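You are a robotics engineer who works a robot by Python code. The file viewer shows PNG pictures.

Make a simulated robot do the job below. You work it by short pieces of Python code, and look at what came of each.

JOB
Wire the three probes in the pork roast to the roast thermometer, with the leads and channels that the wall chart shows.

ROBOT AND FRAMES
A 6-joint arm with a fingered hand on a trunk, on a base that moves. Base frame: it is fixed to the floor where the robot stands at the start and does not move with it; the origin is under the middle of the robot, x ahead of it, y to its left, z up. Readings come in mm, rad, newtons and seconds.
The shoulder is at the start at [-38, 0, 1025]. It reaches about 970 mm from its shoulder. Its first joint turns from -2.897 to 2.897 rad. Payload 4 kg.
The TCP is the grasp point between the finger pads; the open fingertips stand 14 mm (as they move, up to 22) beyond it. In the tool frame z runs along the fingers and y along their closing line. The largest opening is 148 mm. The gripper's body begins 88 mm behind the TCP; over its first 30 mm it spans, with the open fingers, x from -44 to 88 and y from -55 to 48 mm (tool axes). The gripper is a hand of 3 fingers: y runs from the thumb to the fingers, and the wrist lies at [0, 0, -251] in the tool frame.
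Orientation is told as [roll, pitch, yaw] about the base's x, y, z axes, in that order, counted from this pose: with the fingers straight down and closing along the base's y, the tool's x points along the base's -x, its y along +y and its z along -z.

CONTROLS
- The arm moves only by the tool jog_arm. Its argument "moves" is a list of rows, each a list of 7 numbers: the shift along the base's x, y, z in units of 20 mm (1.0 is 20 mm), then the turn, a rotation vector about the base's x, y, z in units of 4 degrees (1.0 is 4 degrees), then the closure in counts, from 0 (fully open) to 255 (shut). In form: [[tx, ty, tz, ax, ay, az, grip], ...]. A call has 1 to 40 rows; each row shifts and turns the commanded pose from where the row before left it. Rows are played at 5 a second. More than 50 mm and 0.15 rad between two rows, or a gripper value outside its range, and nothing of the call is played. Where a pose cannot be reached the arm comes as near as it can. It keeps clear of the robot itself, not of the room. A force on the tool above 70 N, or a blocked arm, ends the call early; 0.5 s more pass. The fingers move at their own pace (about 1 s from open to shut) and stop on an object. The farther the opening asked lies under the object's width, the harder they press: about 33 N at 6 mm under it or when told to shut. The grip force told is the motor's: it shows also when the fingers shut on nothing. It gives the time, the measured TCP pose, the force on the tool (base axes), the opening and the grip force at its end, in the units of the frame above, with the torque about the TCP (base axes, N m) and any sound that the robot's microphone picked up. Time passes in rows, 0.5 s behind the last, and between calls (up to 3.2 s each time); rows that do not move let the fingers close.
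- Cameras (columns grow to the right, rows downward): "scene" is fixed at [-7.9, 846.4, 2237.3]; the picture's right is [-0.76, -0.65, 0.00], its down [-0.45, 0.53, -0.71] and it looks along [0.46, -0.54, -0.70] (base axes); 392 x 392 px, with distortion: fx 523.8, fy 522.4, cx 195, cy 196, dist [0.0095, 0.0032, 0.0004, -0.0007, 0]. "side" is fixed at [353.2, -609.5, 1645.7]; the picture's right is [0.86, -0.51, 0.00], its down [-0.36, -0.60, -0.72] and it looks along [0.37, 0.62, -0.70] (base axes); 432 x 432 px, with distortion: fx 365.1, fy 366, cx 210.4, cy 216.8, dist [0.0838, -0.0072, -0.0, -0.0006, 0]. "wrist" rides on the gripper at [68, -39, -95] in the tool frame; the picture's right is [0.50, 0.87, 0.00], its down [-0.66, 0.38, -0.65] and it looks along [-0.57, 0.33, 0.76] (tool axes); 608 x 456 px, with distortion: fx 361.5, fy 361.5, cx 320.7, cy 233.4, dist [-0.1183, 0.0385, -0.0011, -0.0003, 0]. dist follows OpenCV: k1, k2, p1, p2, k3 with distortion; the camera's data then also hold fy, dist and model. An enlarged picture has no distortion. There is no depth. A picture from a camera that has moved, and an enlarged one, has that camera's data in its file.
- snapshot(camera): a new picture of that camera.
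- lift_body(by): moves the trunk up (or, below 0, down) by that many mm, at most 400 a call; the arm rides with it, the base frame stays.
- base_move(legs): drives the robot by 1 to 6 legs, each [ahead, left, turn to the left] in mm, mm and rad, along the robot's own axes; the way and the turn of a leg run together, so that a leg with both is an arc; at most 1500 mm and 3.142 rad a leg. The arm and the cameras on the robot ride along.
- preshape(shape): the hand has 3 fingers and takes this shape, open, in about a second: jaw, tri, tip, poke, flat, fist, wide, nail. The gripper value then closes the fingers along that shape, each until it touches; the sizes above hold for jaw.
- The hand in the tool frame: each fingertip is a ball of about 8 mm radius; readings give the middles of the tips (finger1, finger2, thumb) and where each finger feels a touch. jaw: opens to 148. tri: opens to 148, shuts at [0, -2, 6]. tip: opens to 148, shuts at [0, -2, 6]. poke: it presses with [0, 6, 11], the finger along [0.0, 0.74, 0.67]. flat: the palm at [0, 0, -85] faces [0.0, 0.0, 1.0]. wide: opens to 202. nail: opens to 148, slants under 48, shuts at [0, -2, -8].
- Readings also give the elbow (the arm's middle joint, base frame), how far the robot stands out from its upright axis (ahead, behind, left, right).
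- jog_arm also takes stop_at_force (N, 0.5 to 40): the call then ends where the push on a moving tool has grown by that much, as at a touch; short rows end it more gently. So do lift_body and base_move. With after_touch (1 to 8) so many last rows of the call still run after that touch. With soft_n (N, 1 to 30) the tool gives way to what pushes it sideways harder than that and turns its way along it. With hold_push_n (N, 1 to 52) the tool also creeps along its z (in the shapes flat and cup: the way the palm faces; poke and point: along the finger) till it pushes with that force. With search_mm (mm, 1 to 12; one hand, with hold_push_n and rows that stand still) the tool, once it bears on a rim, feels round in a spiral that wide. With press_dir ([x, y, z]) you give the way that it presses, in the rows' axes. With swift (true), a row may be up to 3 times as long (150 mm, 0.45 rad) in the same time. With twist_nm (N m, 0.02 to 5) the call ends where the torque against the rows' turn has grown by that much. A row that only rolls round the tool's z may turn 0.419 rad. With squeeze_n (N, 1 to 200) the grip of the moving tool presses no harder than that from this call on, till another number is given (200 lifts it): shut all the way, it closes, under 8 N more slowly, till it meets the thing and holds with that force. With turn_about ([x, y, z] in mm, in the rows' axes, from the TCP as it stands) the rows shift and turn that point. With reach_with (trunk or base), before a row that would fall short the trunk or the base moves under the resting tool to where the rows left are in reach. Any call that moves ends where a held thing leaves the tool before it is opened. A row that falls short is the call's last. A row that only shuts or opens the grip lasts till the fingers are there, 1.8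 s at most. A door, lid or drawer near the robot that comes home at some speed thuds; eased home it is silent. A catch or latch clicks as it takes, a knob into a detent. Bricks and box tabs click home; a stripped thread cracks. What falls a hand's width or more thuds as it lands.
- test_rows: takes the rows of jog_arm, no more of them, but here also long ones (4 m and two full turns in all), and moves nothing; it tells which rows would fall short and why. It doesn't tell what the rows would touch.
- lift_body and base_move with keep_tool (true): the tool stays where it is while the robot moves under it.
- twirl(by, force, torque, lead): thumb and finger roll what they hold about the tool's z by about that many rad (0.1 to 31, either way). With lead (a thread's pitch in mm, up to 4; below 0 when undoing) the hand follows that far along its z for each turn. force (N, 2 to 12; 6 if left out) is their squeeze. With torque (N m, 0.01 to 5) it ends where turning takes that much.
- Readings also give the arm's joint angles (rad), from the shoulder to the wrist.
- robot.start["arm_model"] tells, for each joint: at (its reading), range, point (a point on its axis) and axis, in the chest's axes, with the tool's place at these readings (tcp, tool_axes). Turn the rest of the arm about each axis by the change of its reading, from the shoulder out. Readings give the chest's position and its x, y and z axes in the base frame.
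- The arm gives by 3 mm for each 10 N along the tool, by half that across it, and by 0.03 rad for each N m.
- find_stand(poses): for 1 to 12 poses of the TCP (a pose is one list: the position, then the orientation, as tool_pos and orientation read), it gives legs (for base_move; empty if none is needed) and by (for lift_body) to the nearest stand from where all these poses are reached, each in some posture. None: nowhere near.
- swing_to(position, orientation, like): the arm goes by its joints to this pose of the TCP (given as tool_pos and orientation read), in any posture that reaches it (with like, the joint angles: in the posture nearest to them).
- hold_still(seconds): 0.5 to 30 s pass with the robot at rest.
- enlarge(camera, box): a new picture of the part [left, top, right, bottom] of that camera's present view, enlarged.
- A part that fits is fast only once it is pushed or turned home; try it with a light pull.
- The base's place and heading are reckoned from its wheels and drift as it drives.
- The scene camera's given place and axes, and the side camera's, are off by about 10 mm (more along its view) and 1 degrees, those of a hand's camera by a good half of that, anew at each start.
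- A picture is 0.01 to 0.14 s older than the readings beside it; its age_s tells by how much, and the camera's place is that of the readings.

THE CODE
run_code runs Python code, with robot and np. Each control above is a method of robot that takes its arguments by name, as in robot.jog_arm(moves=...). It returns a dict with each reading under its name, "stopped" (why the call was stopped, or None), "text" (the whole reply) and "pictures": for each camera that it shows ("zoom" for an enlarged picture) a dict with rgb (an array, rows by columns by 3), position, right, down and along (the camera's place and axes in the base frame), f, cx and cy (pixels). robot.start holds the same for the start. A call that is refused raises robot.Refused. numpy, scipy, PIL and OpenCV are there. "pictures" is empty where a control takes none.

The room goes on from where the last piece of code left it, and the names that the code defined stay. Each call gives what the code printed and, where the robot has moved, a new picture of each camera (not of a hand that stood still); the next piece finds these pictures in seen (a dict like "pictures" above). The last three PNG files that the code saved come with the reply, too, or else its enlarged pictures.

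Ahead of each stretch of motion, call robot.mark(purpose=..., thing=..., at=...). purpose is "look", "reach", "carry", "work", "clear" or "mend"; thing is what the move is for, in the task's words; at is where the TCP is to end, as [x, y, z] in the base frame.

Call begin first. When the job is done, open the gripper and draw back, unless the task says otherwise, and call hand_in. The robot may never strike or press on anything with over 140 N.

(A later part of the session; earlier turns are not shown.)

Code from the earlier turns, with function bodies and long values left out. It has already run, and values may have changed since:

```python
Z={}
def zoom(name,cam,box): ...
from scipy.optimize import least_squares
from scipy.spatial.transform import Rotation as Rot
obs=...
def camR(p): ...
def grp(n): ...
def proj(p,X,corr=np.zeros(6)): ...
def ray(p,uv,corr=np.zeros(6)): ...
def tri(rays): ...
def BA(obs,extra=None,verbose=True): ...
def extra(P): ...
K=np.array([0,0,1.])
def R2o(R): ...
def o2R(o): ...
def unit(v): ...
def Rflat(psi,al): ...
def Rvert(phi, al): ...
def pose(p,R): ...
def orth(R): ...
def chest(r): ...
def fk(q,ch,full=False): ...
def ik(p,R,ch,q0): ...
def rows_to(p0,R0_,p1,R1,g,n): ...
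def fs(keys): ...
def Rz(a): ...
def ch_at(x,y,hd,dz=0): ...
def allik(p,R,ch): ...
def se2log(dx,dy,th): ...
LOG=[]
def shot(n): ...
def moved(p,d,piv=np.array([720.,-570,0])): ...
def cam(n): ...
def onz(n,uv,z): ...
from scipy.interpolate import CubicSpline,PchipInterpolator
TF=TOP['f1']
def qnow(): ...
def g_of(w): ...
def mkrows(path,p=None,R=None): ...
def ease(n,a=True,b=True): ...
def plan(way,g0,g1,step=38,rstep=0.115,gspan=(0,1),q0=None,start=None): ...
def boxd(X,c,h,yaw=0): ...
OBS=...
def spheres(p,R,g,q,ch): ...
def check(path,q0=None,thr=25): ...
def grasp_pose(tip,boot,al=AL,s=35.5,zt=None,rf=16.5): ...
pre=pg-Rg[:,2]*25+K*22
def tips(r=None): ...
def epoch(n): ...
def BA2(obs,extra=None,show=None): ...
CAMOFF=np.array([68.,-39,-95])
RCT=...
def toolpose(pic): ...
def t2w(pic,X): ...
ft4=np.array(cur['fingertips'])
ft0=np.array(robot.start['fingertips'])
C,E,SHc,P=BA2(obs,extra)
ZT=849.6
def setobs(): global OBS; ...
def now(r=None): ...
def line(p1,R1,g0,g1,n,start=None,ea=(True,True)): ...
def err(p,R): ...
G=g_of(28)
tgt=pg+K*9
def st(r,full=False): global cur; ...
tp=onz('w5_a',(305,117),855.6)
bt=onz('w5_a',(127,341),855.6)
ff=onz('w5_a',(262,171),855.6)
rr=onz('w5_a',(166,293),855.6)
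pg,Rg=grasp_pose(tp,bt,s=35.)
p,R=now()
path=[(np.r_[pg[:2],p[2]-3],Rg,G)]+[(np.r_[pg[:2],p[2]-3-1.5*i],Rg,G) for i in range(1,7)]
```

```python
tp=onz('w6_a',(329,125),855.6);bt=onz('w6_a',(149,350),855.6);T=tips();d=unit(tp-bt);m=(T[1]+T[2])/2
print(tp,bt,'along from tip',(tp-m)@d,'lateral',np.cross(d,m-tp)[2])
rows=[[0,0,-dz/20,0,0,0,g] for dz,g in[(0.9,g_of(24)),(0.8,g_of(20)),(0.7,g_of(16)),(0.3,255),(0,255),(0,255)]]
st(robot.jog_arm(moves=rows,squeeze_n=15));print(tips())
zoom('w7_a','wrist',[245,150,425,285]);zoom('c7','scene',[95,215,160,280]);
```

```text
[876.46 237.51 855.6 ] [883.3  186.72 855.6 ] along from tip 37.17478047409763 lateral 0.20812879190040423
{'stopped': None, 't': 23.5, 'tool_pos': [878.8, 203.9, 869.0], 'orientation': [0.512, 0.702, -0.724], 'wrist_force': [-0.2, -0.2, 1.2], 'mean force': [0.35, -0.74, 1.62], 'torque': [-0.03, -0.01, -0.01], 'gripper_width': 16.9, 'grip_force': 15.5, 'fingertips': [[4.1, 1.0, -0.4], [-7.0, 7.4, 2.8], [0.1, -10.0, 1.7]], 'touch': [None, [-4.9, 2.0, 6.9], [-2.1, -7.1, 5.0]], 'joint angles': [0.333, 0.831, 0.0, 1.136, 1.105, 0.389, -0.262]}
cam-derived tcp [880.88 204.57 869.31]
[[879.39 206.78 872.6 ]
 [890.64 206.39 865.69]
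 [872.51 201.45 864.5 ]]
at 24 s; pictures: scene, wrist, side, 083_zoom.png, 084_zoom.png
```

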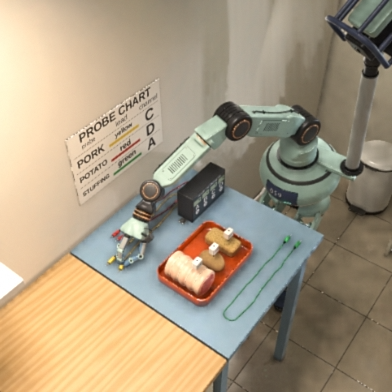

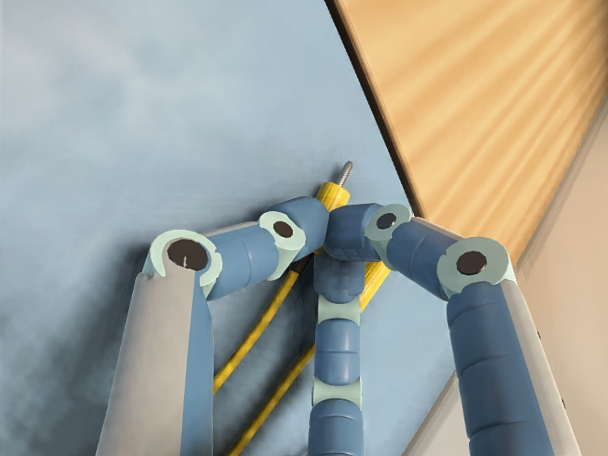

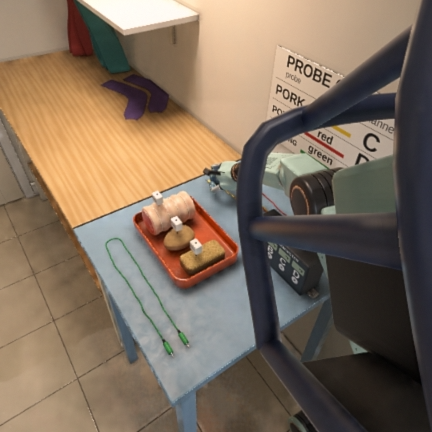

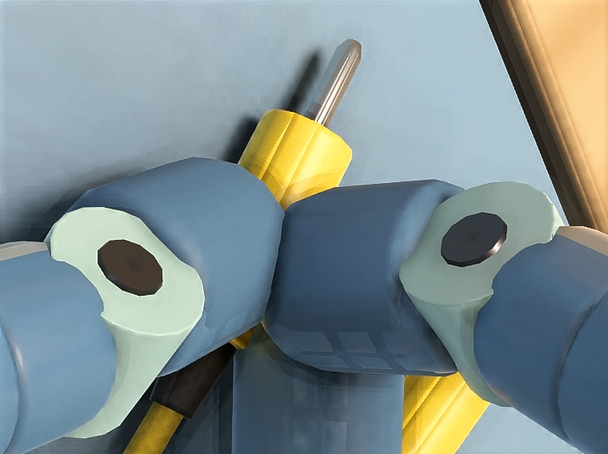

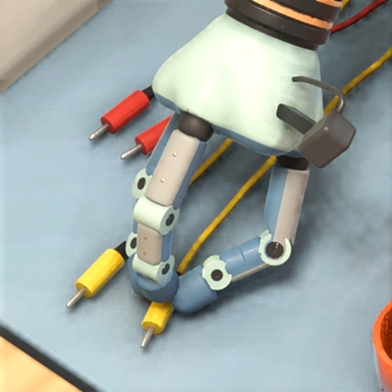

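```python
def rayn(n,uv): return ray(cam(n),uv,C[grp(n)])
def tri2(*a):
    rs=[rayn(n,uv) for n,uv in a];X=tri(rs);return X,[round(float(np.linalg.norm(np.cross(X-o,v))),2) for o,v in rs]
print('before tip',tri2(('w6_a',(329,125)),('c6',(130,338))))
print('tip',tri2(('w7_a',(354,42)),('c7',(143,348))))
print('front',tri2(('w7_a',(315,137)),('c7',(151,329))))
print('on table',onz('w7_a',(354,42),855.6),onz('w7_a',(315,137),855.6),onz('w7_a',(172,410),855.6))
p,R=now();print('touch',[R@np.array(t)+p for t in cur['touch'] if t])
zoom('s7','side',[185,150,257,222]);zoom('c7b','scene',[105,245,140,280]);print(cur['text'])
```

```text
before tip (array([876.9 , 237.99, 855.06]), [0.09, 0.09])
tip (array([867.31, 238.37, 855.45]), [0.63, 0.63])
front (array([873.16, 226.56, 855.48]), [0.84, 0.84])
on table [867.94 238.54 855.6 ] [874.06 226.79 855.6 ] [887.61 191.14 855.6 ]
touch [array([884.64, 208.09, 862.3 ]), array([875.81, 204.07, 861.97])]
t: 23.5
tool_pos: [878.8, 203.9, 869.0]
orientation: [0.512, 0.702, -0.724]
wrist_force: [-0.2, -0.2, 1.2]
mean force: [0.35, -0.74, 1.62]
torque: [-0.03, -0.01, -0.01]
gripper_width: 16.9
grip_force: 15.5
shape: tip
fingertips: [[4.1, 1.0, -0.4], [-7.0, 7.4, 2.8], [0.1, -10.0, 1.7]]
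touch: [-, [-4.9, 2.0, 6.9], [-2.1, -7.1, 5.0]]
joint angles: [0.333, 0.831, 0.0, 1.136, 1.105, 0.389, -0.262]
elbow: [810.2, -278.5, 1191.9]
joints allow a turn about the tool's z of: [3.142, -2.793]
trunk travel left (down, up): [-175.0, 142.0]
robot x, y, heading: [721.7, -566.4, 1.616]
stands out: [781.0, 313.0, 359.0, 263.0]
chest position: [725.7, -634.1, 1030.4]
chest axes: [[-0.0463, 0.9812, -0.1873], [-0.9989, -0.0472, 0.0], [-0.0089, 0.1871, 0.9823]]
at 24 s; pictures: 086_zoom.png, 087_zoom.png
```

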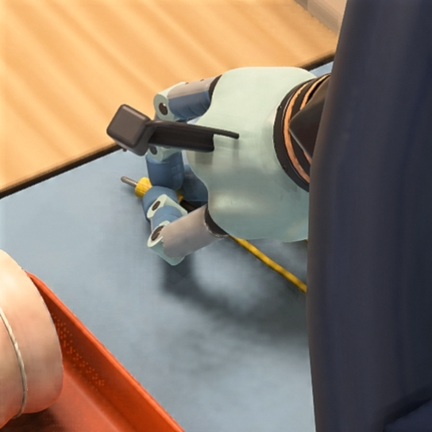

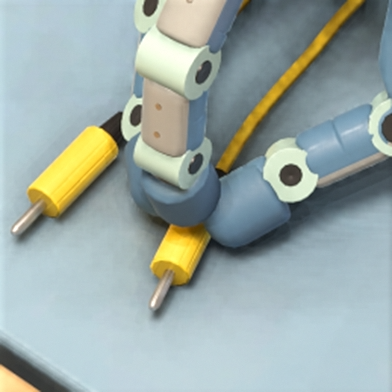

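```python
robot.mark(purpose='carry',thing='yellow lead, first plug',at=[881,204,876])
st(robot.jog_arm(moves=[[0,0,0.175,0,0,0,255]]*2));print(tips())
zoom('w8_a','wrist',[245,150,425,285]);zoom('c8','scene',[105,245,140,280]);
```

```text
{'stopped': 'stopped in row 2: the held thing left the tool; the commanded pose is now the measured one', 't': 24.6, 'tool_pos': [880.6, 203.9, 875.7], 'orientation': [0.512, 0.702, -0.724], 'wrist_force': [0.6, 0.7, 0.4], 'torque': [-0.04, 0.0, 0.0], 'gripper_width': 8.7, 'grip_force': 5.1, 'fingertips': [[7.1, 2.6, 6.3], [-8.2, 3.4, 6.1], [0.2, -17.1, 6.0]], 'joint angles': [0.335, 0.824, 0.0, 1.131, 1.08, 0.396, -0.237], 'stopped in row 2': 'the held thing left the tool; the commanded pose is now the measured one'}
cam-derived tcp [881.34 204.41 875.02]
[[878.77 213.81 876.38]
 [888.21 206.3  866.94]
 [866.73 201.35 864.74]]
at 25 s; pictures: scene, wrist, side, 090_zoom.png, 091_zoom.png
```

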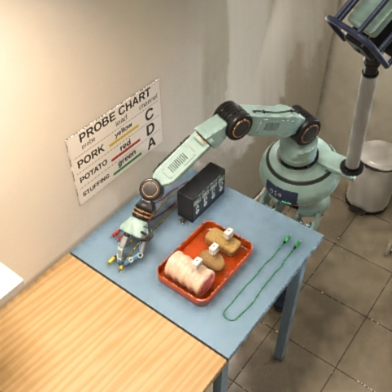

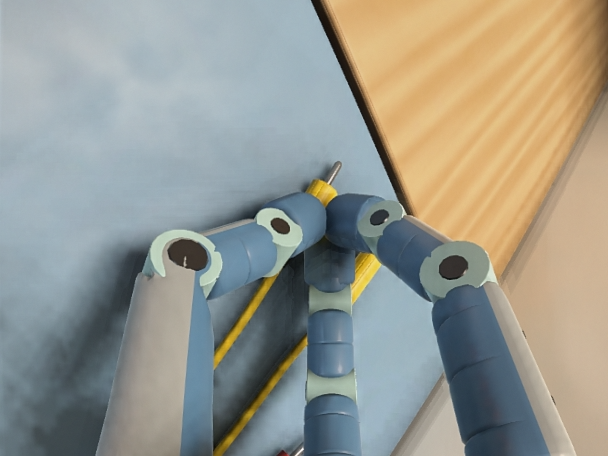

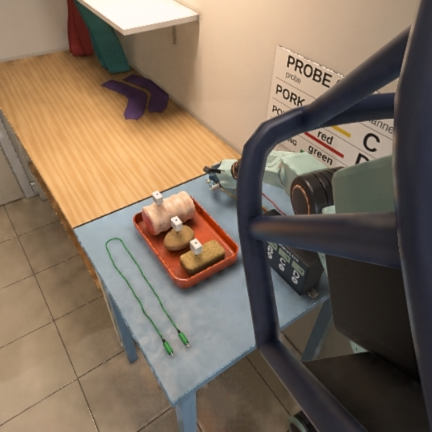

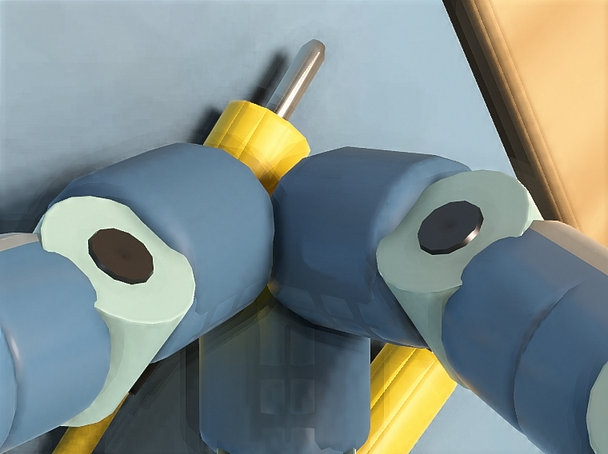

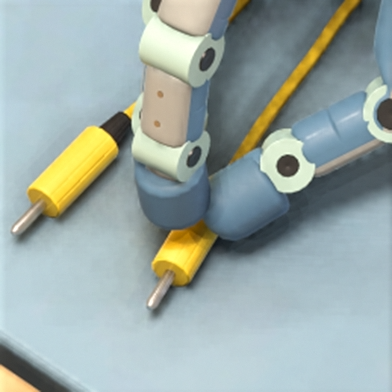

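```python
tp,e=tri2(('w8_a',(318,42)),('c8',(151,305)));print(tp,e)
tp=onz('w8_a',(318,42),855.4);ff=onz('w8_a',(281,125),855.4);bt=onz('w7_a',(172,410),855.4);print(tp,ff,bt,np.degrees(np.arctan2(*(tp-bt)[1::-1])),np.degrees(np.arctan2(*(tp-ff)[1::-1])))
AL=55;ZT=850.3
pg,Rg=grasp_pose(tp,bt,al=AL,s=33.5);print(pg)
p,R=now();tgt=pg+K*10
a=line(tgt,Rg,255,G,6)
path=[(x+K*2.5*np.sin(np.pi*(i+1)/6),B,g) for i,(x,B,_) in enumerate(a) for g in [[g_of(10),g_of(20),G,G,G,G][i]]]
check(path)
robot.mark(purpose='mend',thing='yellow lead, first plug',at=[float(a) for a in pg])
st(robot.jog_arm(moves=mkrows(path)));err(tgt,Rg);print(tips())
zoom('w9_a','wrist',[225,130,465,310]);zoom('c9','scene',[105,245,140,280]);
```

```text
[868.21 237.71 855.71] [0.14, 0.14]
[868.21 237.88 855.4 ] [873.48 226.97 855.4 ] [887.76 191.22 855.4 ] 112.7323479933801 115.7919984637392
[881.22 206.81 868.5 ]
rows 6 ikerr 0.0 max dq [0.02 0.02 0.03 0.07 0.06 0.1 ] minJ6 0.4 end q [ 0.42  0.91  1.02  1.33  0.67 -0.65]
{('fing', 'table'): (8, 5)}
{'stopped': None, 't': 26.6, 'tool_pos': [880.0, 205.6, 879.2], 'orientation': [0.621, 0.783, -0.388], 'wrist_force': [0.5, -0.7, 0.6], 'torque': [-0.04, -0.06, -0.04], 'gripper_width': 27.6, 'grip_force': 0.1, 'fingertips': [[19.5, 10.7, 6.1], [-17.3, 10.9, 5.5], [0.1, -22.2, 6.2]], 'touch': [None, [-39.5, 18.5, -3.1], None], 'joint angles': [0.414, 0.904, 0.0, 1.033, 1.328, 0.667, -0.648]}
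cam-derived tcp [881.03 206.47 878.85]
pose err [-0.19 -0.35  0.35] [ 0.1  -0.1  -0.16]
[[873.74 222.65 893.58]
 [898.12 212.54 867.93]
 [863.73 197.94 866.23]]
at 27 s; pictures: scene, wrist, side, 095_zoom.png, 096_zoom.png
```

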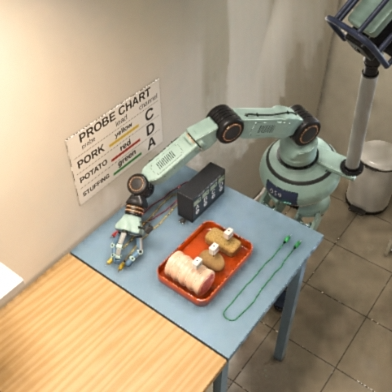

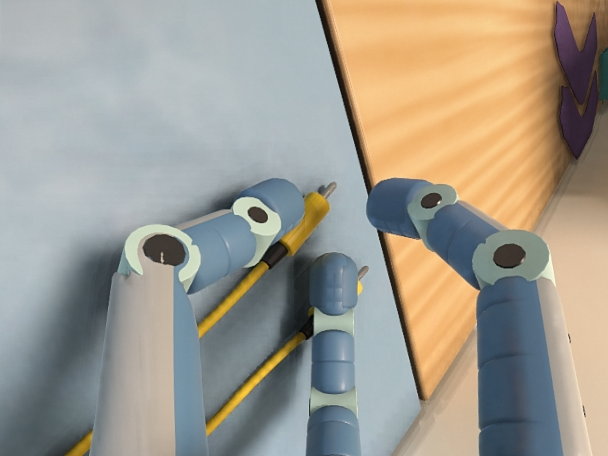

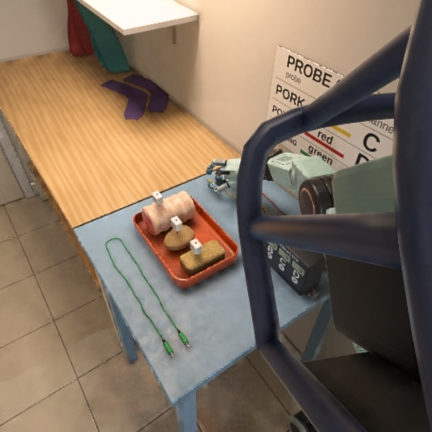

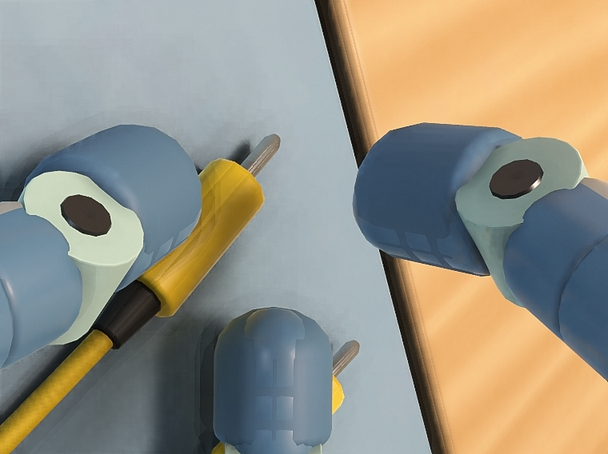

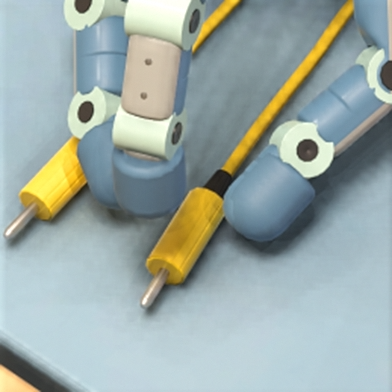

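```python
p,R=now();print('touch',R@np.array(cur['touch'][1])+p)
def tool_ray(n,uv):
    o,v=ray(Z[n],uv,C['wrist']);p,R=toolpose(Z[n]);return R.T@(o-p),R.T@v
def on_finger(n,uv,az,side):
    e=np.array([np.cos(np.radians(az)),np.sin(np.radians(az)),0]);t=np.cross(K,e)
    o,v=tool_ray(n,uv);X=o+v*(side-o@t)/(v@t);return np.array([X@e,X[2]])
Z['w9_full']=cur['pictures']['wrist']
for n,uvs in [('w9_full',[(258,214),(165,250)]),('w_full',[(104,152),(93,245)])]:
    print(n,'thumb',[on_finger(n,uv,-90,8.5) for uv in uvs])
for n,uvs in [('w9_full',[(431,201),(509,255)]),('w_full',[(573,157),(594,253)])]:
    print(n,'f1',[on_finger(n,uv,30,-8.5) for uv in uvs])
print('squeezed',on_finger('w7_a',(130,267),-90,8.5),on_finger('w7_a',(474,239),30,-8.5))
print('shut',on_finger('w8_a',(121,256),-90,8.5),on_finger('w8_a',(451,227),30,-8.5))
tp=onz('w9_a',(277,137),855.4);bt=onz('w9_a',(104,338),855.4);print('Y1',tp,bt,np.degrees(np.arctan2(*(tp-bt)[1::-1])))
print('Y2',tri2(('w9_a',(357,344)),('c9',(8,236))))
```

```text
touch [920.56 204.67 860.25]
w9_full thumb [array([ 31.94, -12.57]), array([ 51.59, -38.95])]
w_full thumb [array([ 77.23, -14.59]), array([ 65.5 , -44.97])]
w9_full f1 [array([38.26, -9.8 ]), array([ 50.75, -39.61])]
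w_full f1 [array([ 77.01, -16.11]), array([ 66.04, -46.94])]
squeezed [ 23.29 -14.53] [ 23.45 -10.31]
shut [ 24.31 -13.57] [21.47 -7.24]
Y1 [869.06 239.2  855.4 ] [884.24 189.91 855.4 ] 107.11691840136594
Y2 (array([918.3 , 246.24, 855.5 ]), [0.48, 0.48])
at 27 s; pictures: none, as the robot has not moved
```

```python
d=unit(tp-bt);Rv=Rflat(105,AL);Rg=Rv@TF
m=tp-d*33.5;m[2]=858.3
G2=g_of(24)
pg=m-Rv@[0,16.5/2,6];pd=m-Rv@[0,20/2,6];pd[:2]=pg[:2];print(pg,pd)
p,R=now()
path=[(np.r_[pd[:2],p[2]-1],Rot.from_rotvec(Rot.from_matrix(Rg@R.T).as_rotvec()*.6).as_matrix()@R,G2),(pd+K*5,Rg,G2),(pd+K*2,Rg,G2),(pd,Rg,G2),(pd-K*1.2,Rg,G2)]+[(pd-K*1.2,Rg,G2)]*3
st(robot.jog_arm(moves=mkrows(path)));err(pd-K*1.2,Rg);print(tips())
zoom('w10_a','wrist',[225,130,465,310]);zoom('c10','scene',[105,245,140,280]);
```

```text
[878.97 207.01 868.5 ] [878.97 207.01 869.93]
{'stopped': None, 't': 28.2, 'tool_pos': [877.7, 206.0, 868.9], 'orientation': [0.613, 0.791, -0.521], 'wrist_force': [-0.1, 0.8, 3.4], 'mean force': [-0.7, 0.12, 2.54], 'torque': [-0.01, 0.1, 0.02], 'gripper_width': 24.1, 'grip_force': 0.1, 'fingertips': [[17.3, 10.4, 5.8], [-17.1, 9.9, 5.0], [-0.4, -18.9, 5.3]], 'touch': [None, None, [-5.5, -20.6, 14.7]], 'joint angles': [0.377, 0.866, 0.0, 1.14, 1.463, 0.522, -0.7]}
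cam-derived tcp [878.33 207.21 869.31]
pose err [-0.64  0.2   0.58] [-0.19  0.23  0.24]
[[874.43 223.1  882.48]
 [895.22 210.17 858.29]
 [863.02 201.69 858.32]]
at 28 s; pictures: scene, wrist, side, 100_zoom.png, 101_zoom.png
```

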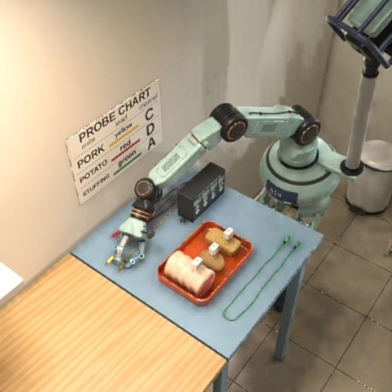

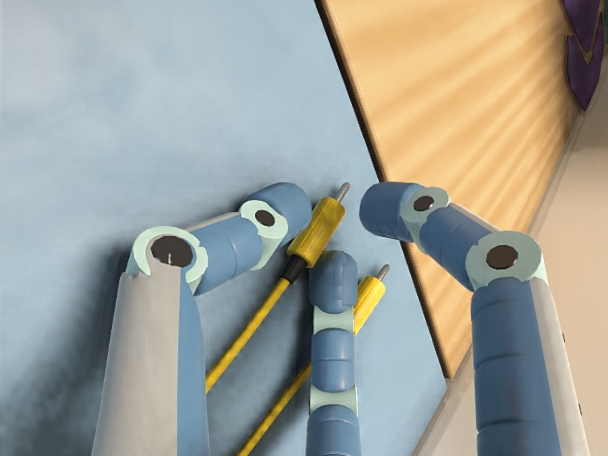

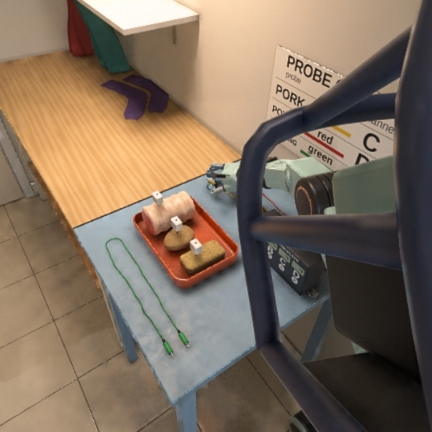

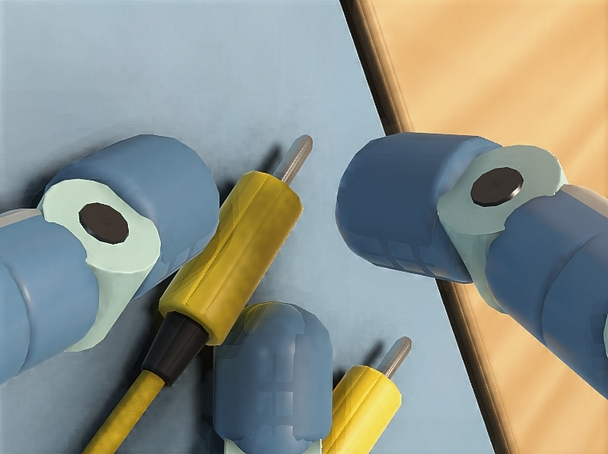

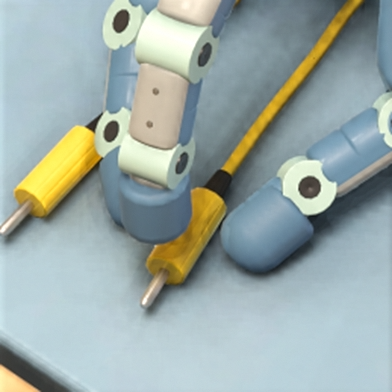

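```python
tp=onz('w10_a',(309,137),855.4);bt=onz('w10_a',(154,374),855.4);T=tips();d=unit(tp-bt);m=(T[1]+T[2])/2
print(tp,bt,'along from tip',(tp-m)@d,'lateral',np.cross(d,m-tp)[2],np.degrees(np.arctan2(d[1],d[0])))
rows=[[0,0,-dz/20,0,0,0,g] for dz,g in[(1.2,g_of(20)),(1.0,g_of(16)),(0.3,g_of(12)),(0,g_of(12)),(0,g_of(12)),(0,g_of(12))]]
st(robot.jog_arm(moves=rows,squeeze_n=6));print(tips())
zoom('w11_a','wrist',[245,150,425,285]);zoom('c11','scene',[105,245,140,280]);
```

```text
[869.86 239.23 855.4 ] [884.55 190.12 855.4 ] along from tip 34.556905309566865 lateral 0.6705126710093161 106.65725425465739
{'stopped': None, 't': 29.8, 'tool_pos': [876.6, 206.9, 866.4], 'orientation': [0.613, 0.791, -0.522], 'wrist_force': [-1.2, -1.0, 2.3], 'mean force': [-1.37, -0.77, 3.06], 'torque': [0.02, 0.08, -0.02], 'gripper_width': 18.3, 'grip_force': 6.2, 'fingertips': [[7.5, 3.6, 1.4], [-10.5, 8.2, 2.3], [-0.4, -12.8, 4.1]], 'touch': [None, [-9.9, 2.7, 5.7], [-4.6, -10.4, 8.0]], 'joint angles': [0.377, 0.873, 0.0, 1.138, 1.466, 0.522, -0.707]}
cam-derived tcp [878.29 207.99 865.98]
[[876.13 213.54 871.95]
 [890.45 210.27 860.54]
 [867.91 204.6  858.13]]
at 30 s; pictures: scene, wrist, side, 105_zoom.png, 106_zoom.png
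```

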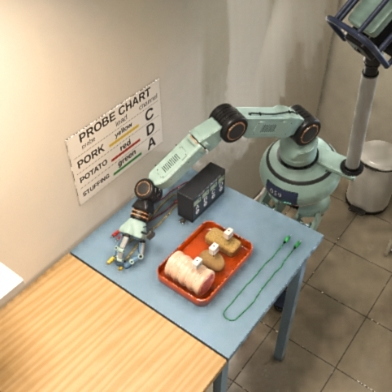

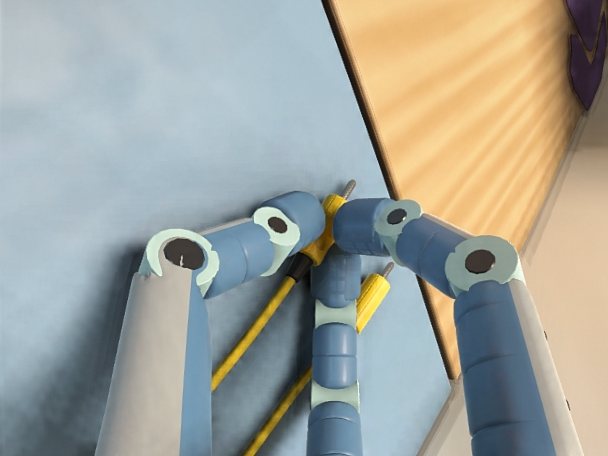

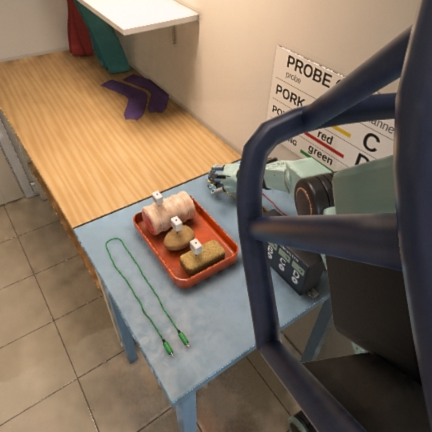

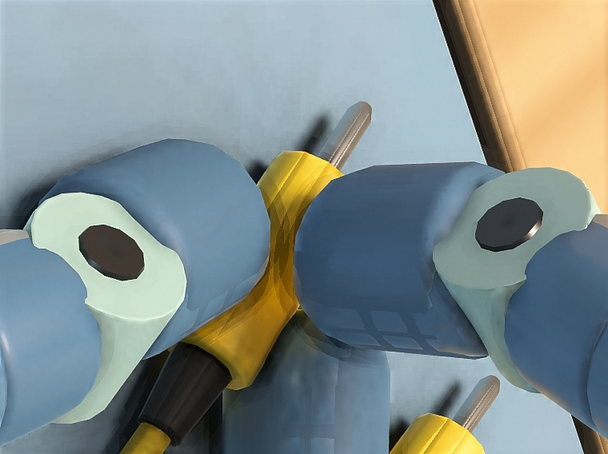

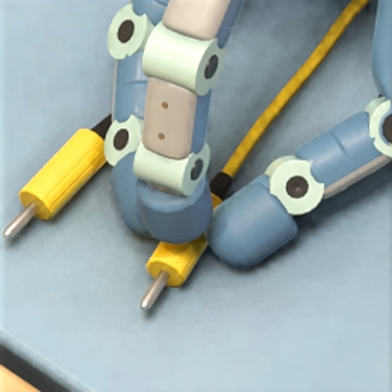

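```python
GH=g_of(12)
robot.mark(purpose='carry',thing='yellow lead, first plug',at=[878,208,882])
st(robot.jog_arm(moves=[[0,0,0.3,0,0,0,GH],[0,0,0.5,0,0,0,GH]]));print(tips())
zoom('w12_a','wrist',[245,150,425,285]);zoom('c12','scene',[105,243,140,278]);
```

```text
{'stopped': None, 't': 30.7, 'tool_pos': [877.7, 206.6, 882.5], 'orientation': [0.611, 0.789, -0.522], 'wrist_force': [0.4, -0.3, 0.4], 'torque': [-0.02, 0.05, -0.03], 'gripper_width': 17.0, 'grip_force': 2.2, 'fingertips': [[9.7, 6.1, 4.3], [-13.3, 7.1, 4.6], [0.1, -14.4, 5.0]], 'touch': [None, [-11.1, 0.4, 5.8], [-4.5, -10.2, 6.2]], 'joint angles': [0.379, 0.846, 0.0, 1.14, 1.426, 0.524, -0.661]}
cam-derived tcp [878.75 208.67 881.34]
[[876.54 218.53 888.24]
 [891.3  211.22 872.15]
 [866.64 205.4  872.67]]
at 31 s; pictures: scene, wrist, side, 110_zoom.png, 111_zoom.png
```

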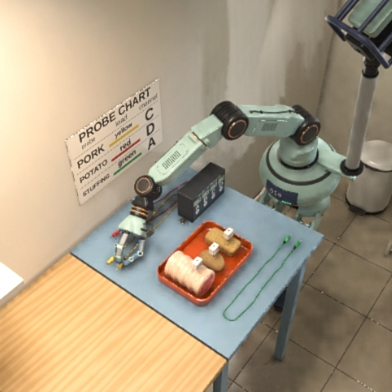

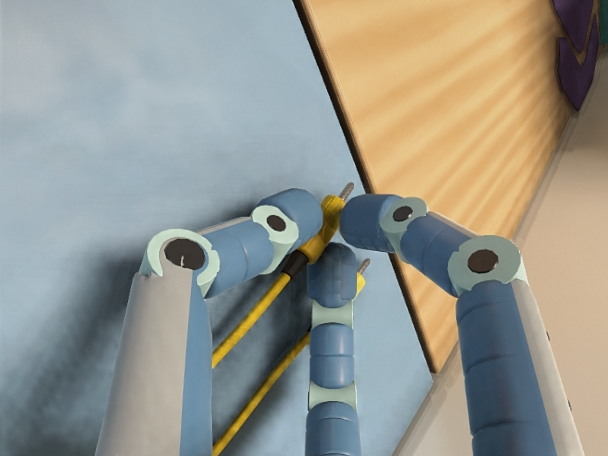

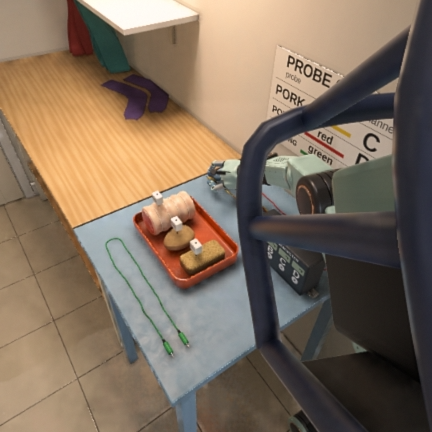

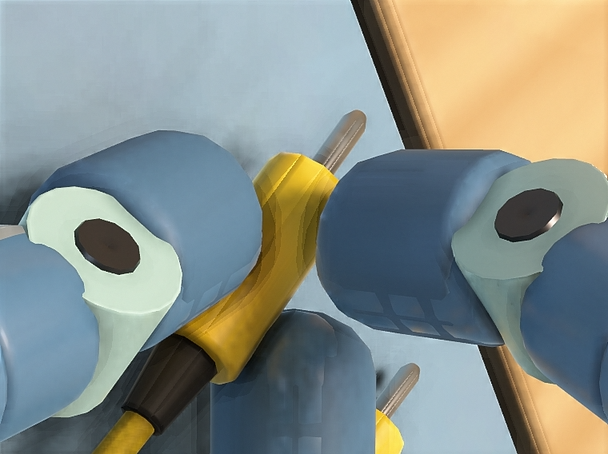

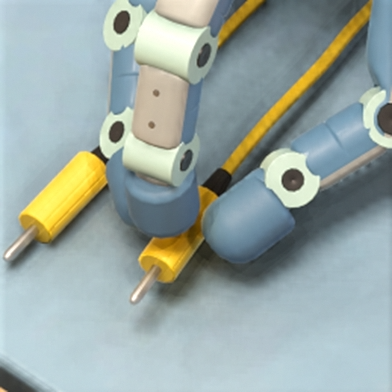

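```python
tp,e1=tri2(('w12_a',(361,113)),('c12',(134,300)));bt,e2=tri2(('w12_a',(140,422)),('c12',(224,173)));print(tp,e1,bt,e2,np.linalg.norm(tp-bt))
d=unit(tp-bt);print('heading',np.degrees(np.arctan2(d[1],d[0])),'pitch',np.degrees(np.arcsin(d[2])))
for t in tips(): v=t-tp;print('along',-v@d,'dist',np.linalg.norm(np.cross(v,d)),'off',v-(v@d)*d)
print(cur['text'])
zoom('s12','side',[190,155,250,215]);
```

```text
[870.28 240.47 870.19] [0.02, 0.02] [882.44 191.03 870.21] [0.11, 0.11] 50.9163537966736
heading 103.81050402771616 pitch -0.01679122148078696
along 22.808586376299328 dist 18.060116800982257 off [ 0.82  0.21 18.04]
along 33.42560030443899 dist 13.563768050009374 off [13.04  3.2   1.95]
along 33.194864407638484 dist 12.160220933050246 off [-11.56  -2.84   2.47]
t: 30.7
tool_pos: [877.7, 206.6, 882.5]
orientation: [0.611, 0.789, -0.522]
wrist_force: [0.4, -0.3, 0.4]
torque: [-0.02, 0.05, -0.03]
gripper_width: 17.0
grip_force: 2.2
shape: tip
fingertips: [[9.7, 6.1, 4.3], [-13.3, 7.1, 4.6], [0.1, -14.4, 5.0]]
touch: [-, [-11.1, 0.4, 5.8], [-4.5, -10.2, 6.2]]
joint angles: [0.379, 0.846, 0.0, 1.14, 1.426, 0.524, -0.661]
elbow: [824.6, -278.2, 1185.8]
joints allow a turn about the tool's z of: [3.665, -2.269]
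trunk travel left (down, up): [-175.0, 142.0]
robot x, y, heading: [721.7, -566.3, 1.616]
stands out: [788.0, 313.0, 359.0, 281.0]
chest position: [725.7, -633.9, 1030.4]
chest axes: [[-0.0463, 0.9812, -0.1875], [-0.9989, -0.0472, 0.0], [-0.0088, 0.1873, 0.9823]]
at 31 s; pictures: 113_zoom.png
```

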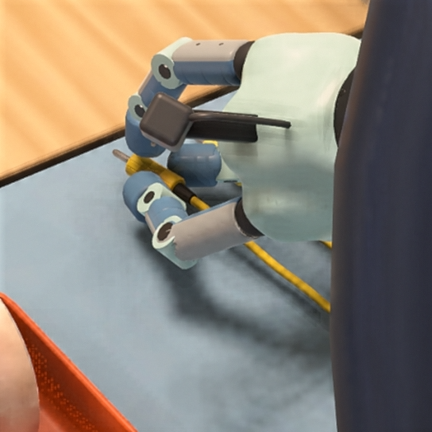

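```python
st(robot.hold_still(seconds=1.5))
zoom('w13_a','wrist',[245,150,425,285]);zoom('c13','scene',[105,243,140,278]);
```

```text
{'stopped': None, 't': 32.2, 'tool_pos': [877.5, 206.5, 882.6], 'orientation': [0.616, 0.789, -0.522], 'wrist_force': [0.2, -1.0, -0.6], 'mean force': [0.12, 0.08, -0.24], 'torque': [0.0, 0.01, 0.0], 'gripper_width': 14.7, 'grip_force': 3.0, 'fingertips': [[9.7, 4.9, 4.1], [-12.1, 7.1, 4.5], [0.1, -14.4, 5.0]], 'touch': [None, [-10.4, 1.5, 7.1], [-4.9, -8.7, 6.8]], 'joint angles': [0.379, 0.846, 0.0, 1.14, 1.426, 0.525, -0.661]}
cam-derived tcp [878.63 208.71 881.47]
at 32 s; pictures: scene, wrist, side, 116_zoom.png, 117_zoom.png
```

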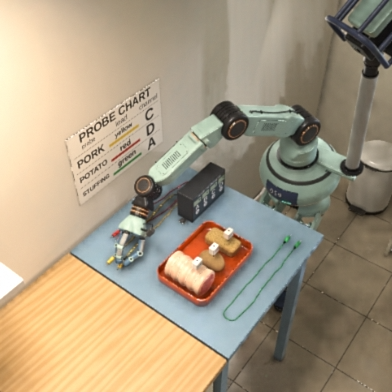

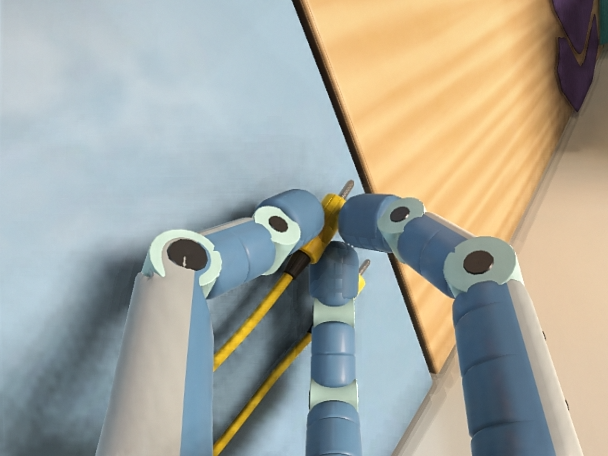

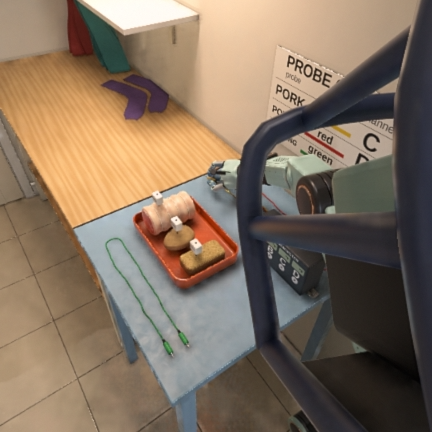

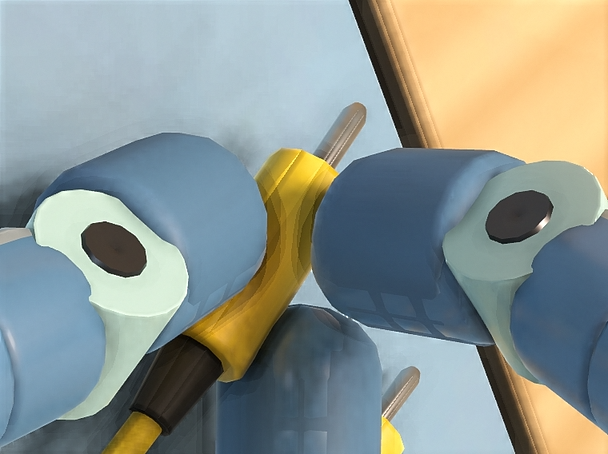

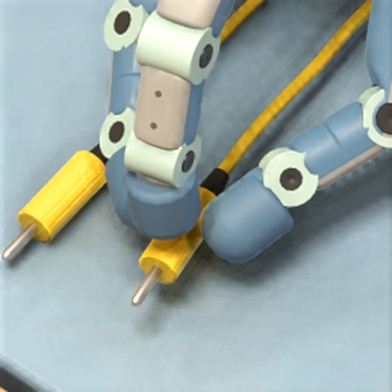

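```python
GH=g_of(6)
st(robot.jog_arm(moves=[[0,0,0.1,0,0,0,GH]]*2+[[0,0,0,0,0,0,GH]]*3,squeeze_n=7));print(tips())
zoom('w14_a','wrist',[245,150,425,285]);zoom('c14','scene',[105,243,140,278]);
```

```text
{'stopped': None, 't': 33.2, 'tool_pos': [876.5, 206.6, 886.1], 'orientation': [0.616, 0.789, -0.522], 'wrist_force': [0.2, 0.5, 0.2], 'mean force': [0.28, 0.31, -0.41], 'torque': [0.02, -0.01, -0.01], 'gripper_width': 15.0, 'grip_force': 3.2, 'fingertips': [[9.7, 4.9, 4.1], [-12.1, 7.1, 4.5], [0.1, -14.4, 5.0]], 'touch': [None, [-9.6, 1.0, 5.8], [-4.7, -9.4, 6.1]], 'joint angles': [0.379, 0.841, 0.0, 1.14, 1.415, 0.525, -0.649]}
cam-derived tcp [878.33 205.94 885.39]
[[875.24 215.04 891.9 ]
 [890.15 208.84 877.09]
 [866.22 202.63 876.73]]
at 33 s; pictures: scene, wrist, side, 121_zoom.png, 122_zoom.png
```

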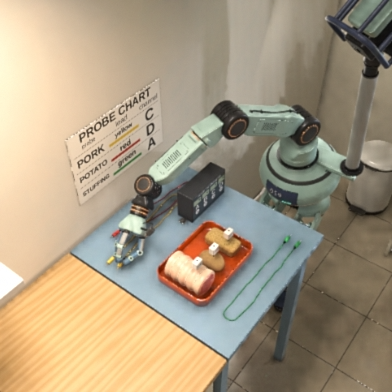

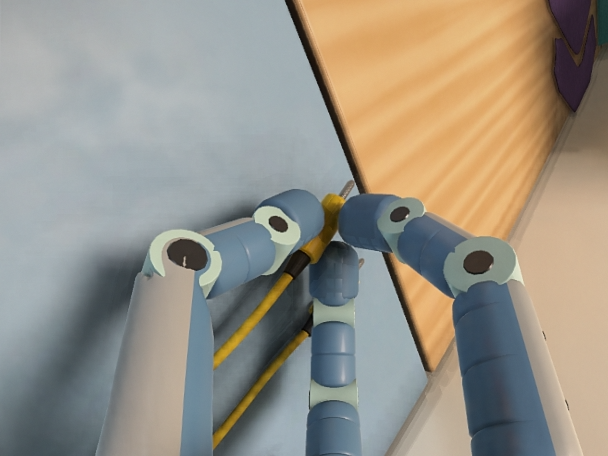

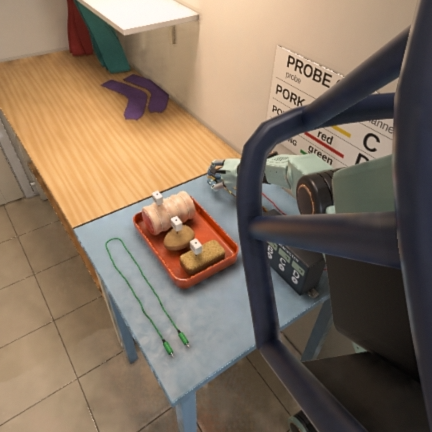

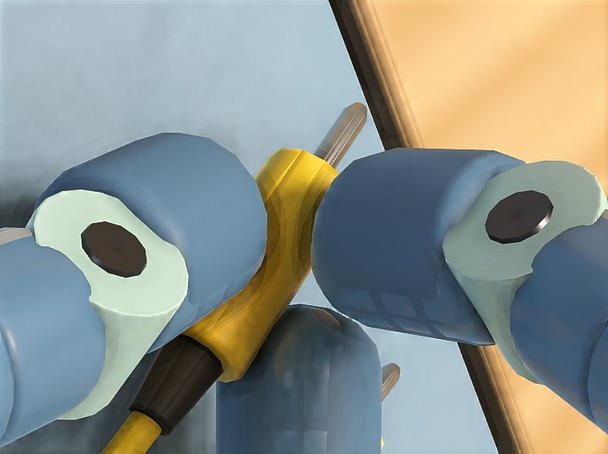

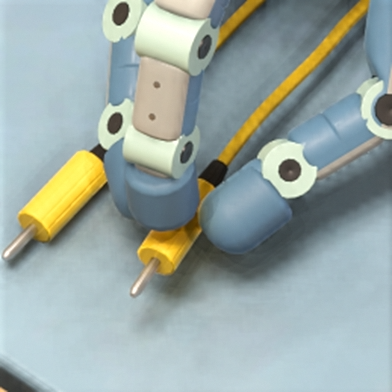

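```python
def spheres(p,R,g,q,ch):
    r=max(8+74*(1-g/255),12);S=[];f=(r-22)/60
    for a in np.radians([30,150,-90]):
        e=np.array([np.cos(a),np.sin(a),0])
        for rr,z,s in[(r,6,9.5),(35+42*f,-11-4*f,10),(43+28*f,-25-5*f,10),(51+15*f,-39-6*f,11),(43+7*f,-62,11),(35,-88,13)]: S.append(('fing',p+R@(e*rr+K*z),s))
    S+=[('palm',p+R@[0,0,-115],50),('palm',p+R@[0,0,-150],42),('neck',p+R@[0,0,-195],42),('cam',p+R@[70,-40,-100],24),('wrist',p+R@[0,0,-251],58)]
    pts=fk(q,ch,True)[2]
    for t in(.25,.5,.75,1): S.append(('fore',pts[4]*(1-t)+pts[3]*t,54))
    return S
def inhand(n,uvt,uvb,ft=None,prior=None,L=51.):
    ft=np.array(cur['fingertips'] if ft is None else ft)
    (o,v),(_,w)=tool_ray(n,uvt),tool_ray(n,uvb)
    def f(x):
        t,b=o+v*x[0],o+w*x[1];d=unit(t-b);ds=[np.linalg.norm(np.cross(k-t,d)) for k in ft[1:]]
        r=[(np.linalg.norm(t-b)-L)/0.5,(ds[0]-ds[1])/1.0,(ds[0]+ds[1]-25.2)/1.5]
        if prior is not None: r+=list((t-prior[0])/1.2)+list((d-prior[1])/0.03)
        return r
    s=least_squares(f,[150,125]);t,b=o+v*s.x[0],o+w*s.x[1];print('inhand res',s.fun[:3],'L',np.linalg.norm(t-b))
    d=unit(t-b);Rv=TF;print('tip',t,'axis',d,'virtual tip',TF@t,'virtual axis',TF@d,'pinch from tip',[round(float((t-k)@d),1) for k in ft])
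    return t,d
p,R=toolpose(Z['w12_a']);pr=(R.T@(tp-p),R.T@d);print(pr)
HT,HD=inhand('w14_a',(361,105),(147,421),prior=pr)
t2,d2=inhand('w14_a',(361,105),(147,421))
t3,e=tri2(('w14_a',(361,105)),('c14',(134,293)));p,R=toolpose(Z['w14_a']);print(R.T@(t3-p),e)
def align(a,b):
    c=np.cross(a,b);s=np.linalg.norm(c);return Rot.from_rotvec(c/max(s,1e-12)*np.arctan2(s,a@b)).as_matrix()
def held_pose(tip,axis,Rnom):
    R=align(Rnom@HD,axis)@Rnom;return np.array(tip)-R@HT,R
def hv(a): return np.array([np.cos(np.radians(a)),np.sin(np.radians(a)),0])
NIN=hv(1.6)
def flat_way(pin,hd,roll=0): return held_pose(np.array(pin)+hv(hd)*33,hv(hd),Rot.from_rotvec(hv(hd)*np.radians(roll)).as_matrix()@Rflat(hd,AL)@TF)
way=[flat_way([850,165,935],88),flat_way([790,60,958],55),flat_way([765,-75,956],18),flat_way([760,-170,925],4),held_pose(P['C']-NIN*30+K*3,NIN,Rflat(1.6,AL)@TF)]
path=plan(way,GH,GH,step=26,rstep=0.09);check(path);rows=mkrows(path);print(robot.test_rows(moves=rows)['text'])
```

```text
(array([ 8.4 ,  5.03, 33.34]), array([0.49, 0.31, 0.82]))
inhand res [0.11 0.39 0.13] L 51.05560296851676
tip [ 8.97  4.7  34.24] axis [0.5  0.28 0.82] virtual tip [ -0.42 -10.12  34.24] virtual axis [-0.   -0.57  0.82] pinch from tip [24.3, 34.2, 33.8]
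inhand res [-0.    0.04  0.2 ] L 50.999715249750814
tip [ 8.92  4.73 34.33] axis [0.5  0.28 0.82] virtual tip [ -0.36 -10.09  34.33] virtual axis [-0.01 -0.58  0.82] pinch from tip [24.2, 34.3, 33.8]
[ 7.98  5.77 35.9 ] [0.39, 0.39]
rows 102 ikerr 150.1 max dq [0.44 0.28 0.41 1.82 1.17 1.74] minJ6 -0.72 end q [-0.37  0.36  2.09 -0.99  1.27 -2.57]
{('fing', 'thermo'): (23, 41), ('fing', 'table'): (23, 0), ('fing', 'pork'): (22, 17), ('cam', 'thermo'): (13, 49)}
Traceback (most recent call last):
  File "code38", line 33, in <module>
    path=plan(way,GH,GH,step=26,rstep=0.09);check(path);rows=mkrows(path);print(robot.test_rows(moves=rows)['text'])
                                                                                ~~~~~~~~~~~~~~~^^^^^^^^^^^^
Refused: the rows must be a list of 1 to 40 entries
at 33 s; pictures: none, as the robot has not moved
```

```python
ch=chest(cur);print(qnow())
for p,R in way: print(p,allik(p,R,ch))
for pin,hd in [([850,165,935],95),([850,165,935],80),([820,120,950],70),([790,60,958],55),([775,0,958],35)]:
    for roll in(-25,0,25): print(pin,hd,roll,[q for q in allik(*flat_way(pin,hd,roll),ch) if q[4]>0])
```

```text
[ 0.38  0.84  1.14  1.42  0.53 -0.65]
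[850.28 164.15 946.37] [array([ 0.26,  0.56,  1.5 ,  1.89,  0.18, -0.91]), array([ 0.26,  0.56,  1.5 , -1.25, -0.18,  2.23])]
[789.77  59.13 969.37] [array([-0.06,  0.35,  1.8 ,  1.53, -0.58, -0.02])]
[764.29 -75.55 967.37] [array([-0.29,  0.34,  1.83, -1.14,  1.2 , -2.95]), array([-0.29,  0.34,  1.83,  2.  , -1.2 ,  0.19])]
[ 759.18 -170.37  936.37] [array([-0.35,  0.33,  1.99, -1.  ,  1.31, -2.71]), array([-0.35,  0.33,  1.99,  2.14, -1.31,  0.44])]
[ 759.79 -207.79  902.13] [array([-0.37,  0.36,  2.09, -0.99,  1.27, -2.57]), array([-0.37,  0.36,  2.09,  2.16, -1.27,  0.57])]
[850, 165, 935] 95 -25 []
[850, 165, 935] 95 0 [array([ 0.31,  0.58,  1.47,  1.66,  0.31, -0.77])]
[850, 165, 935] 95 25 [array([ 0.41,  0.67,  1.36,  1.54,  0.65, -0.33])]
[850, 165, 935] 80 -25 [array([ 0.09,  0.58,  1.49, -1.84,  0.36,  2.63])]
[850, 165, 935] 80 0 []
[850, 165, 935] 80 25 [array([ 0.33,  0.59,  1.5 ,  1.91,  0.38, -0.52])]
[820, 120, 950] 70 -25 [array([-0.02,  0.5 ,  1.59, -1.63,  0.59,  2.59])]
[820, 120, 950] 70 0 []
[820, 120, 950] 70 25 [array([ 0.22,  0.43,  1.75,  2.69,  0.27, -1.16])]
[790, 60, 958] 55 -25 [array([-0.16,  0.47,  1.63, -1.42,  0.91,  2.63])]
[790, 60, 958] 55 0 []
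[790, 60, 958] 55 25 [array([ 0.05,  0.29,  1.96, -2.39,  0.4 , -2.11])]
[775, 0, 958] 35 -25 [array([-0.24,  0.52,  1.55, -1.19,  1.24,  2.71])]
[775, 0, 958] 35 0 []
[775, 0, 958] 35 25 [array([-0.14,  0.26,  2.03, -1.75,  0.74, -2.38])]
at 33 s; pictures: none, as the robot has not moved
```

```python
def allik(p,R,ch):
    out=[]
    for a,b in((-1,1.2),(1,1.2),(-2,-1.2),(2,-1.2),(2.3,.5),(-2.3,.5),(0.5,-.6),(-.5,-.6)):
        for c in(-2,0,2):
            d=ch[1].T@(p-R[:,2]*251-ch[0])
            q,e=ik(p,R,ch,np.array([-np.arctan2(d[1],d[0]-30),.4,1.5,a,b,c]))
            if e<0.5 and not any(np.abs(q-o).max()<.05 for o in out): out.append(q)
    return out
def posik(p,q,ch):
    s=least_squares(lambda x:fk(np.r_[x,q[3:]],ch)[0]-p,q[:3]);return np.r_[s.x,q[3:]]
def plan(way,g0,g1,step=38,rstep=0.115,gspan=(0,1),q0=None,start=None,ea=(True,True),k=1.22):
    """way: list of (p,R[,sign of wrist pitch]); R None: only the position counts."""
    ch=chest(cur);p0,Ra=start or now();q=qnow() if q0 is None else q0
    qs=[ik(p0,Ra,ch,q)[0]];ps=[p0];Rs=[Ra];last=qs[0]
    for w in way:
        p,R=w[:2];ps.append(np.array(p,float));Rs.append(R)
        if R is None: qs.append(None);continue
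        a,e=ik(p,R,ch,last);c=[a] if e<0.5 and np.abs(a-last).max()<0.6 and len(w)<3 else allik(p,R,ch)
        if len(w)>2: c=[a for a in c if a[4]*w[2]>0]
        last=min(c,key=lambda a:np.abs(a-last).sum());qs.append(last)
    ps=np.array(ps);D=np.r_[0,np.cumsum(np.linalg.norm(np.diff(ps,axis=0),axis=1)+1e-3)]
    kn=[i for i,a in enumerate(qs) if a is not None]
    for i,a in enumerate(qs):
        if a is None:
            qs[i]=posik(ps[i],np.array([np.interp(D[i],D[kn],[qs[j][c] for j in kn]) for c in range(6)]),ch);Rs[i]=fk(qs[i],ch)[1]
    qs=np.array(qs);print(qs)
    L=np.r_[0,np.cumsum([max(np.linalg.norm(ps[i+1]-ps[i])/step,Rot.from_matrix(Rs[i+1]@Rs[i].T).magnitude()/rstep,1e-3) for i in range(len(ps)-1)])]
    fp=PchipInterpolator(L,ps);fq=PchipInterpolator(L,qs)
    Rof=lambda u:fk(posik(fp(u),fq(u),ch),ch)[1]
    u=np.linspace(0,L[-1],100);PP=fp(u);RR=[Rof(a) for a in u]
    ds=[max(np.linalg.norm(PP[i+1]-PP[i])/step,Rot.from_matrix(RR[i+1]@RR[i].T).magnitude()/rstep) for i in range(99)]
    s=np.r_[0,np.cumsum(ds)];n=max(2,int(np.ceil(s[-1]*k)))
    uu=np.interp(ease(n,*ea)*s[-1],s,u);gg=np.interp(np.arange(1,n+1)/n,gspan,[g0,g1])
    path=[(fp(a),Rof(a),g) for a,g in zip(uu,gg)];path[-1]=(ps[-1],Rs[-1],g1)
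    return path
way=[(np.array([858,175,940.]),None),flat_way([790,60,958],55),flat_way([765,-75,956],18),flat_way([760,-170,925],4),held_pose(P['C']-NIN*30+K*3,NIN,Rflat(1.6,AL)@TF)]
path=plan(way,GH,GH,step=26,rstep=0.085);check(path);rows=mkrows(path);print(robot.test_rows(moves=rows)['text'])
for p,R,g in path[::3]:
    a=R@HD;print(p.round(),np.degrees([np.arctan2(a[1],a[0]),np.arcsin(a[2])]).round())
```

```text
[[ 0.38  0.84  1.14  1.42  0.53 -0.66]
 [ 0.27  0.6   1.42  1.46  0.17 -0.45]
 [-0.06  0.35  1.8   1.53 -0.58 -0.02]
 [-0.29  0.34  1.83  2.   -1.2   0.19]
 [-0.35  0.33  1.99  2.14 -1.31  0.44]
 [-0.37  0.36  2.09  2.16 -1.27  0.57]]
rows 30 ikerr 0.0 max dq [0.05 0.05 0.06 0.06 0.12 0.07] minJ6 -1.31 end q [-0.37  0.36  2.09  2.16 -1.27  0.57]
{('fing', 'table'): (24, 0), ('fing', 'pork'): (22, 11)}
every row is in reach
fingertips at the last pose, as now bent (base frame): [[769.0, -206.0, 909.0], [760.0, -219.0, 894.0], [759.0, -195.0, 894.0]]
[877. 204. 891.] [104.  -0.]
[868. 191. 922.] [95. -1.]
[849. 161. 948.] [81. -2.]
[817. 115. 962.] [68. -2.]
[788.  55. 969.] [54.  0.]
[776.   5. 969.] [40.  2.]
[768. -38. 968.] [27.  1.]
[ 762. -101.  963.] [13. -1.]
[ 759. -164.  940.] [ 5. -0.]
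[ 759. -198.  914.] [2. 0.]
at 33 s; pictures: scene, wrist, side
```

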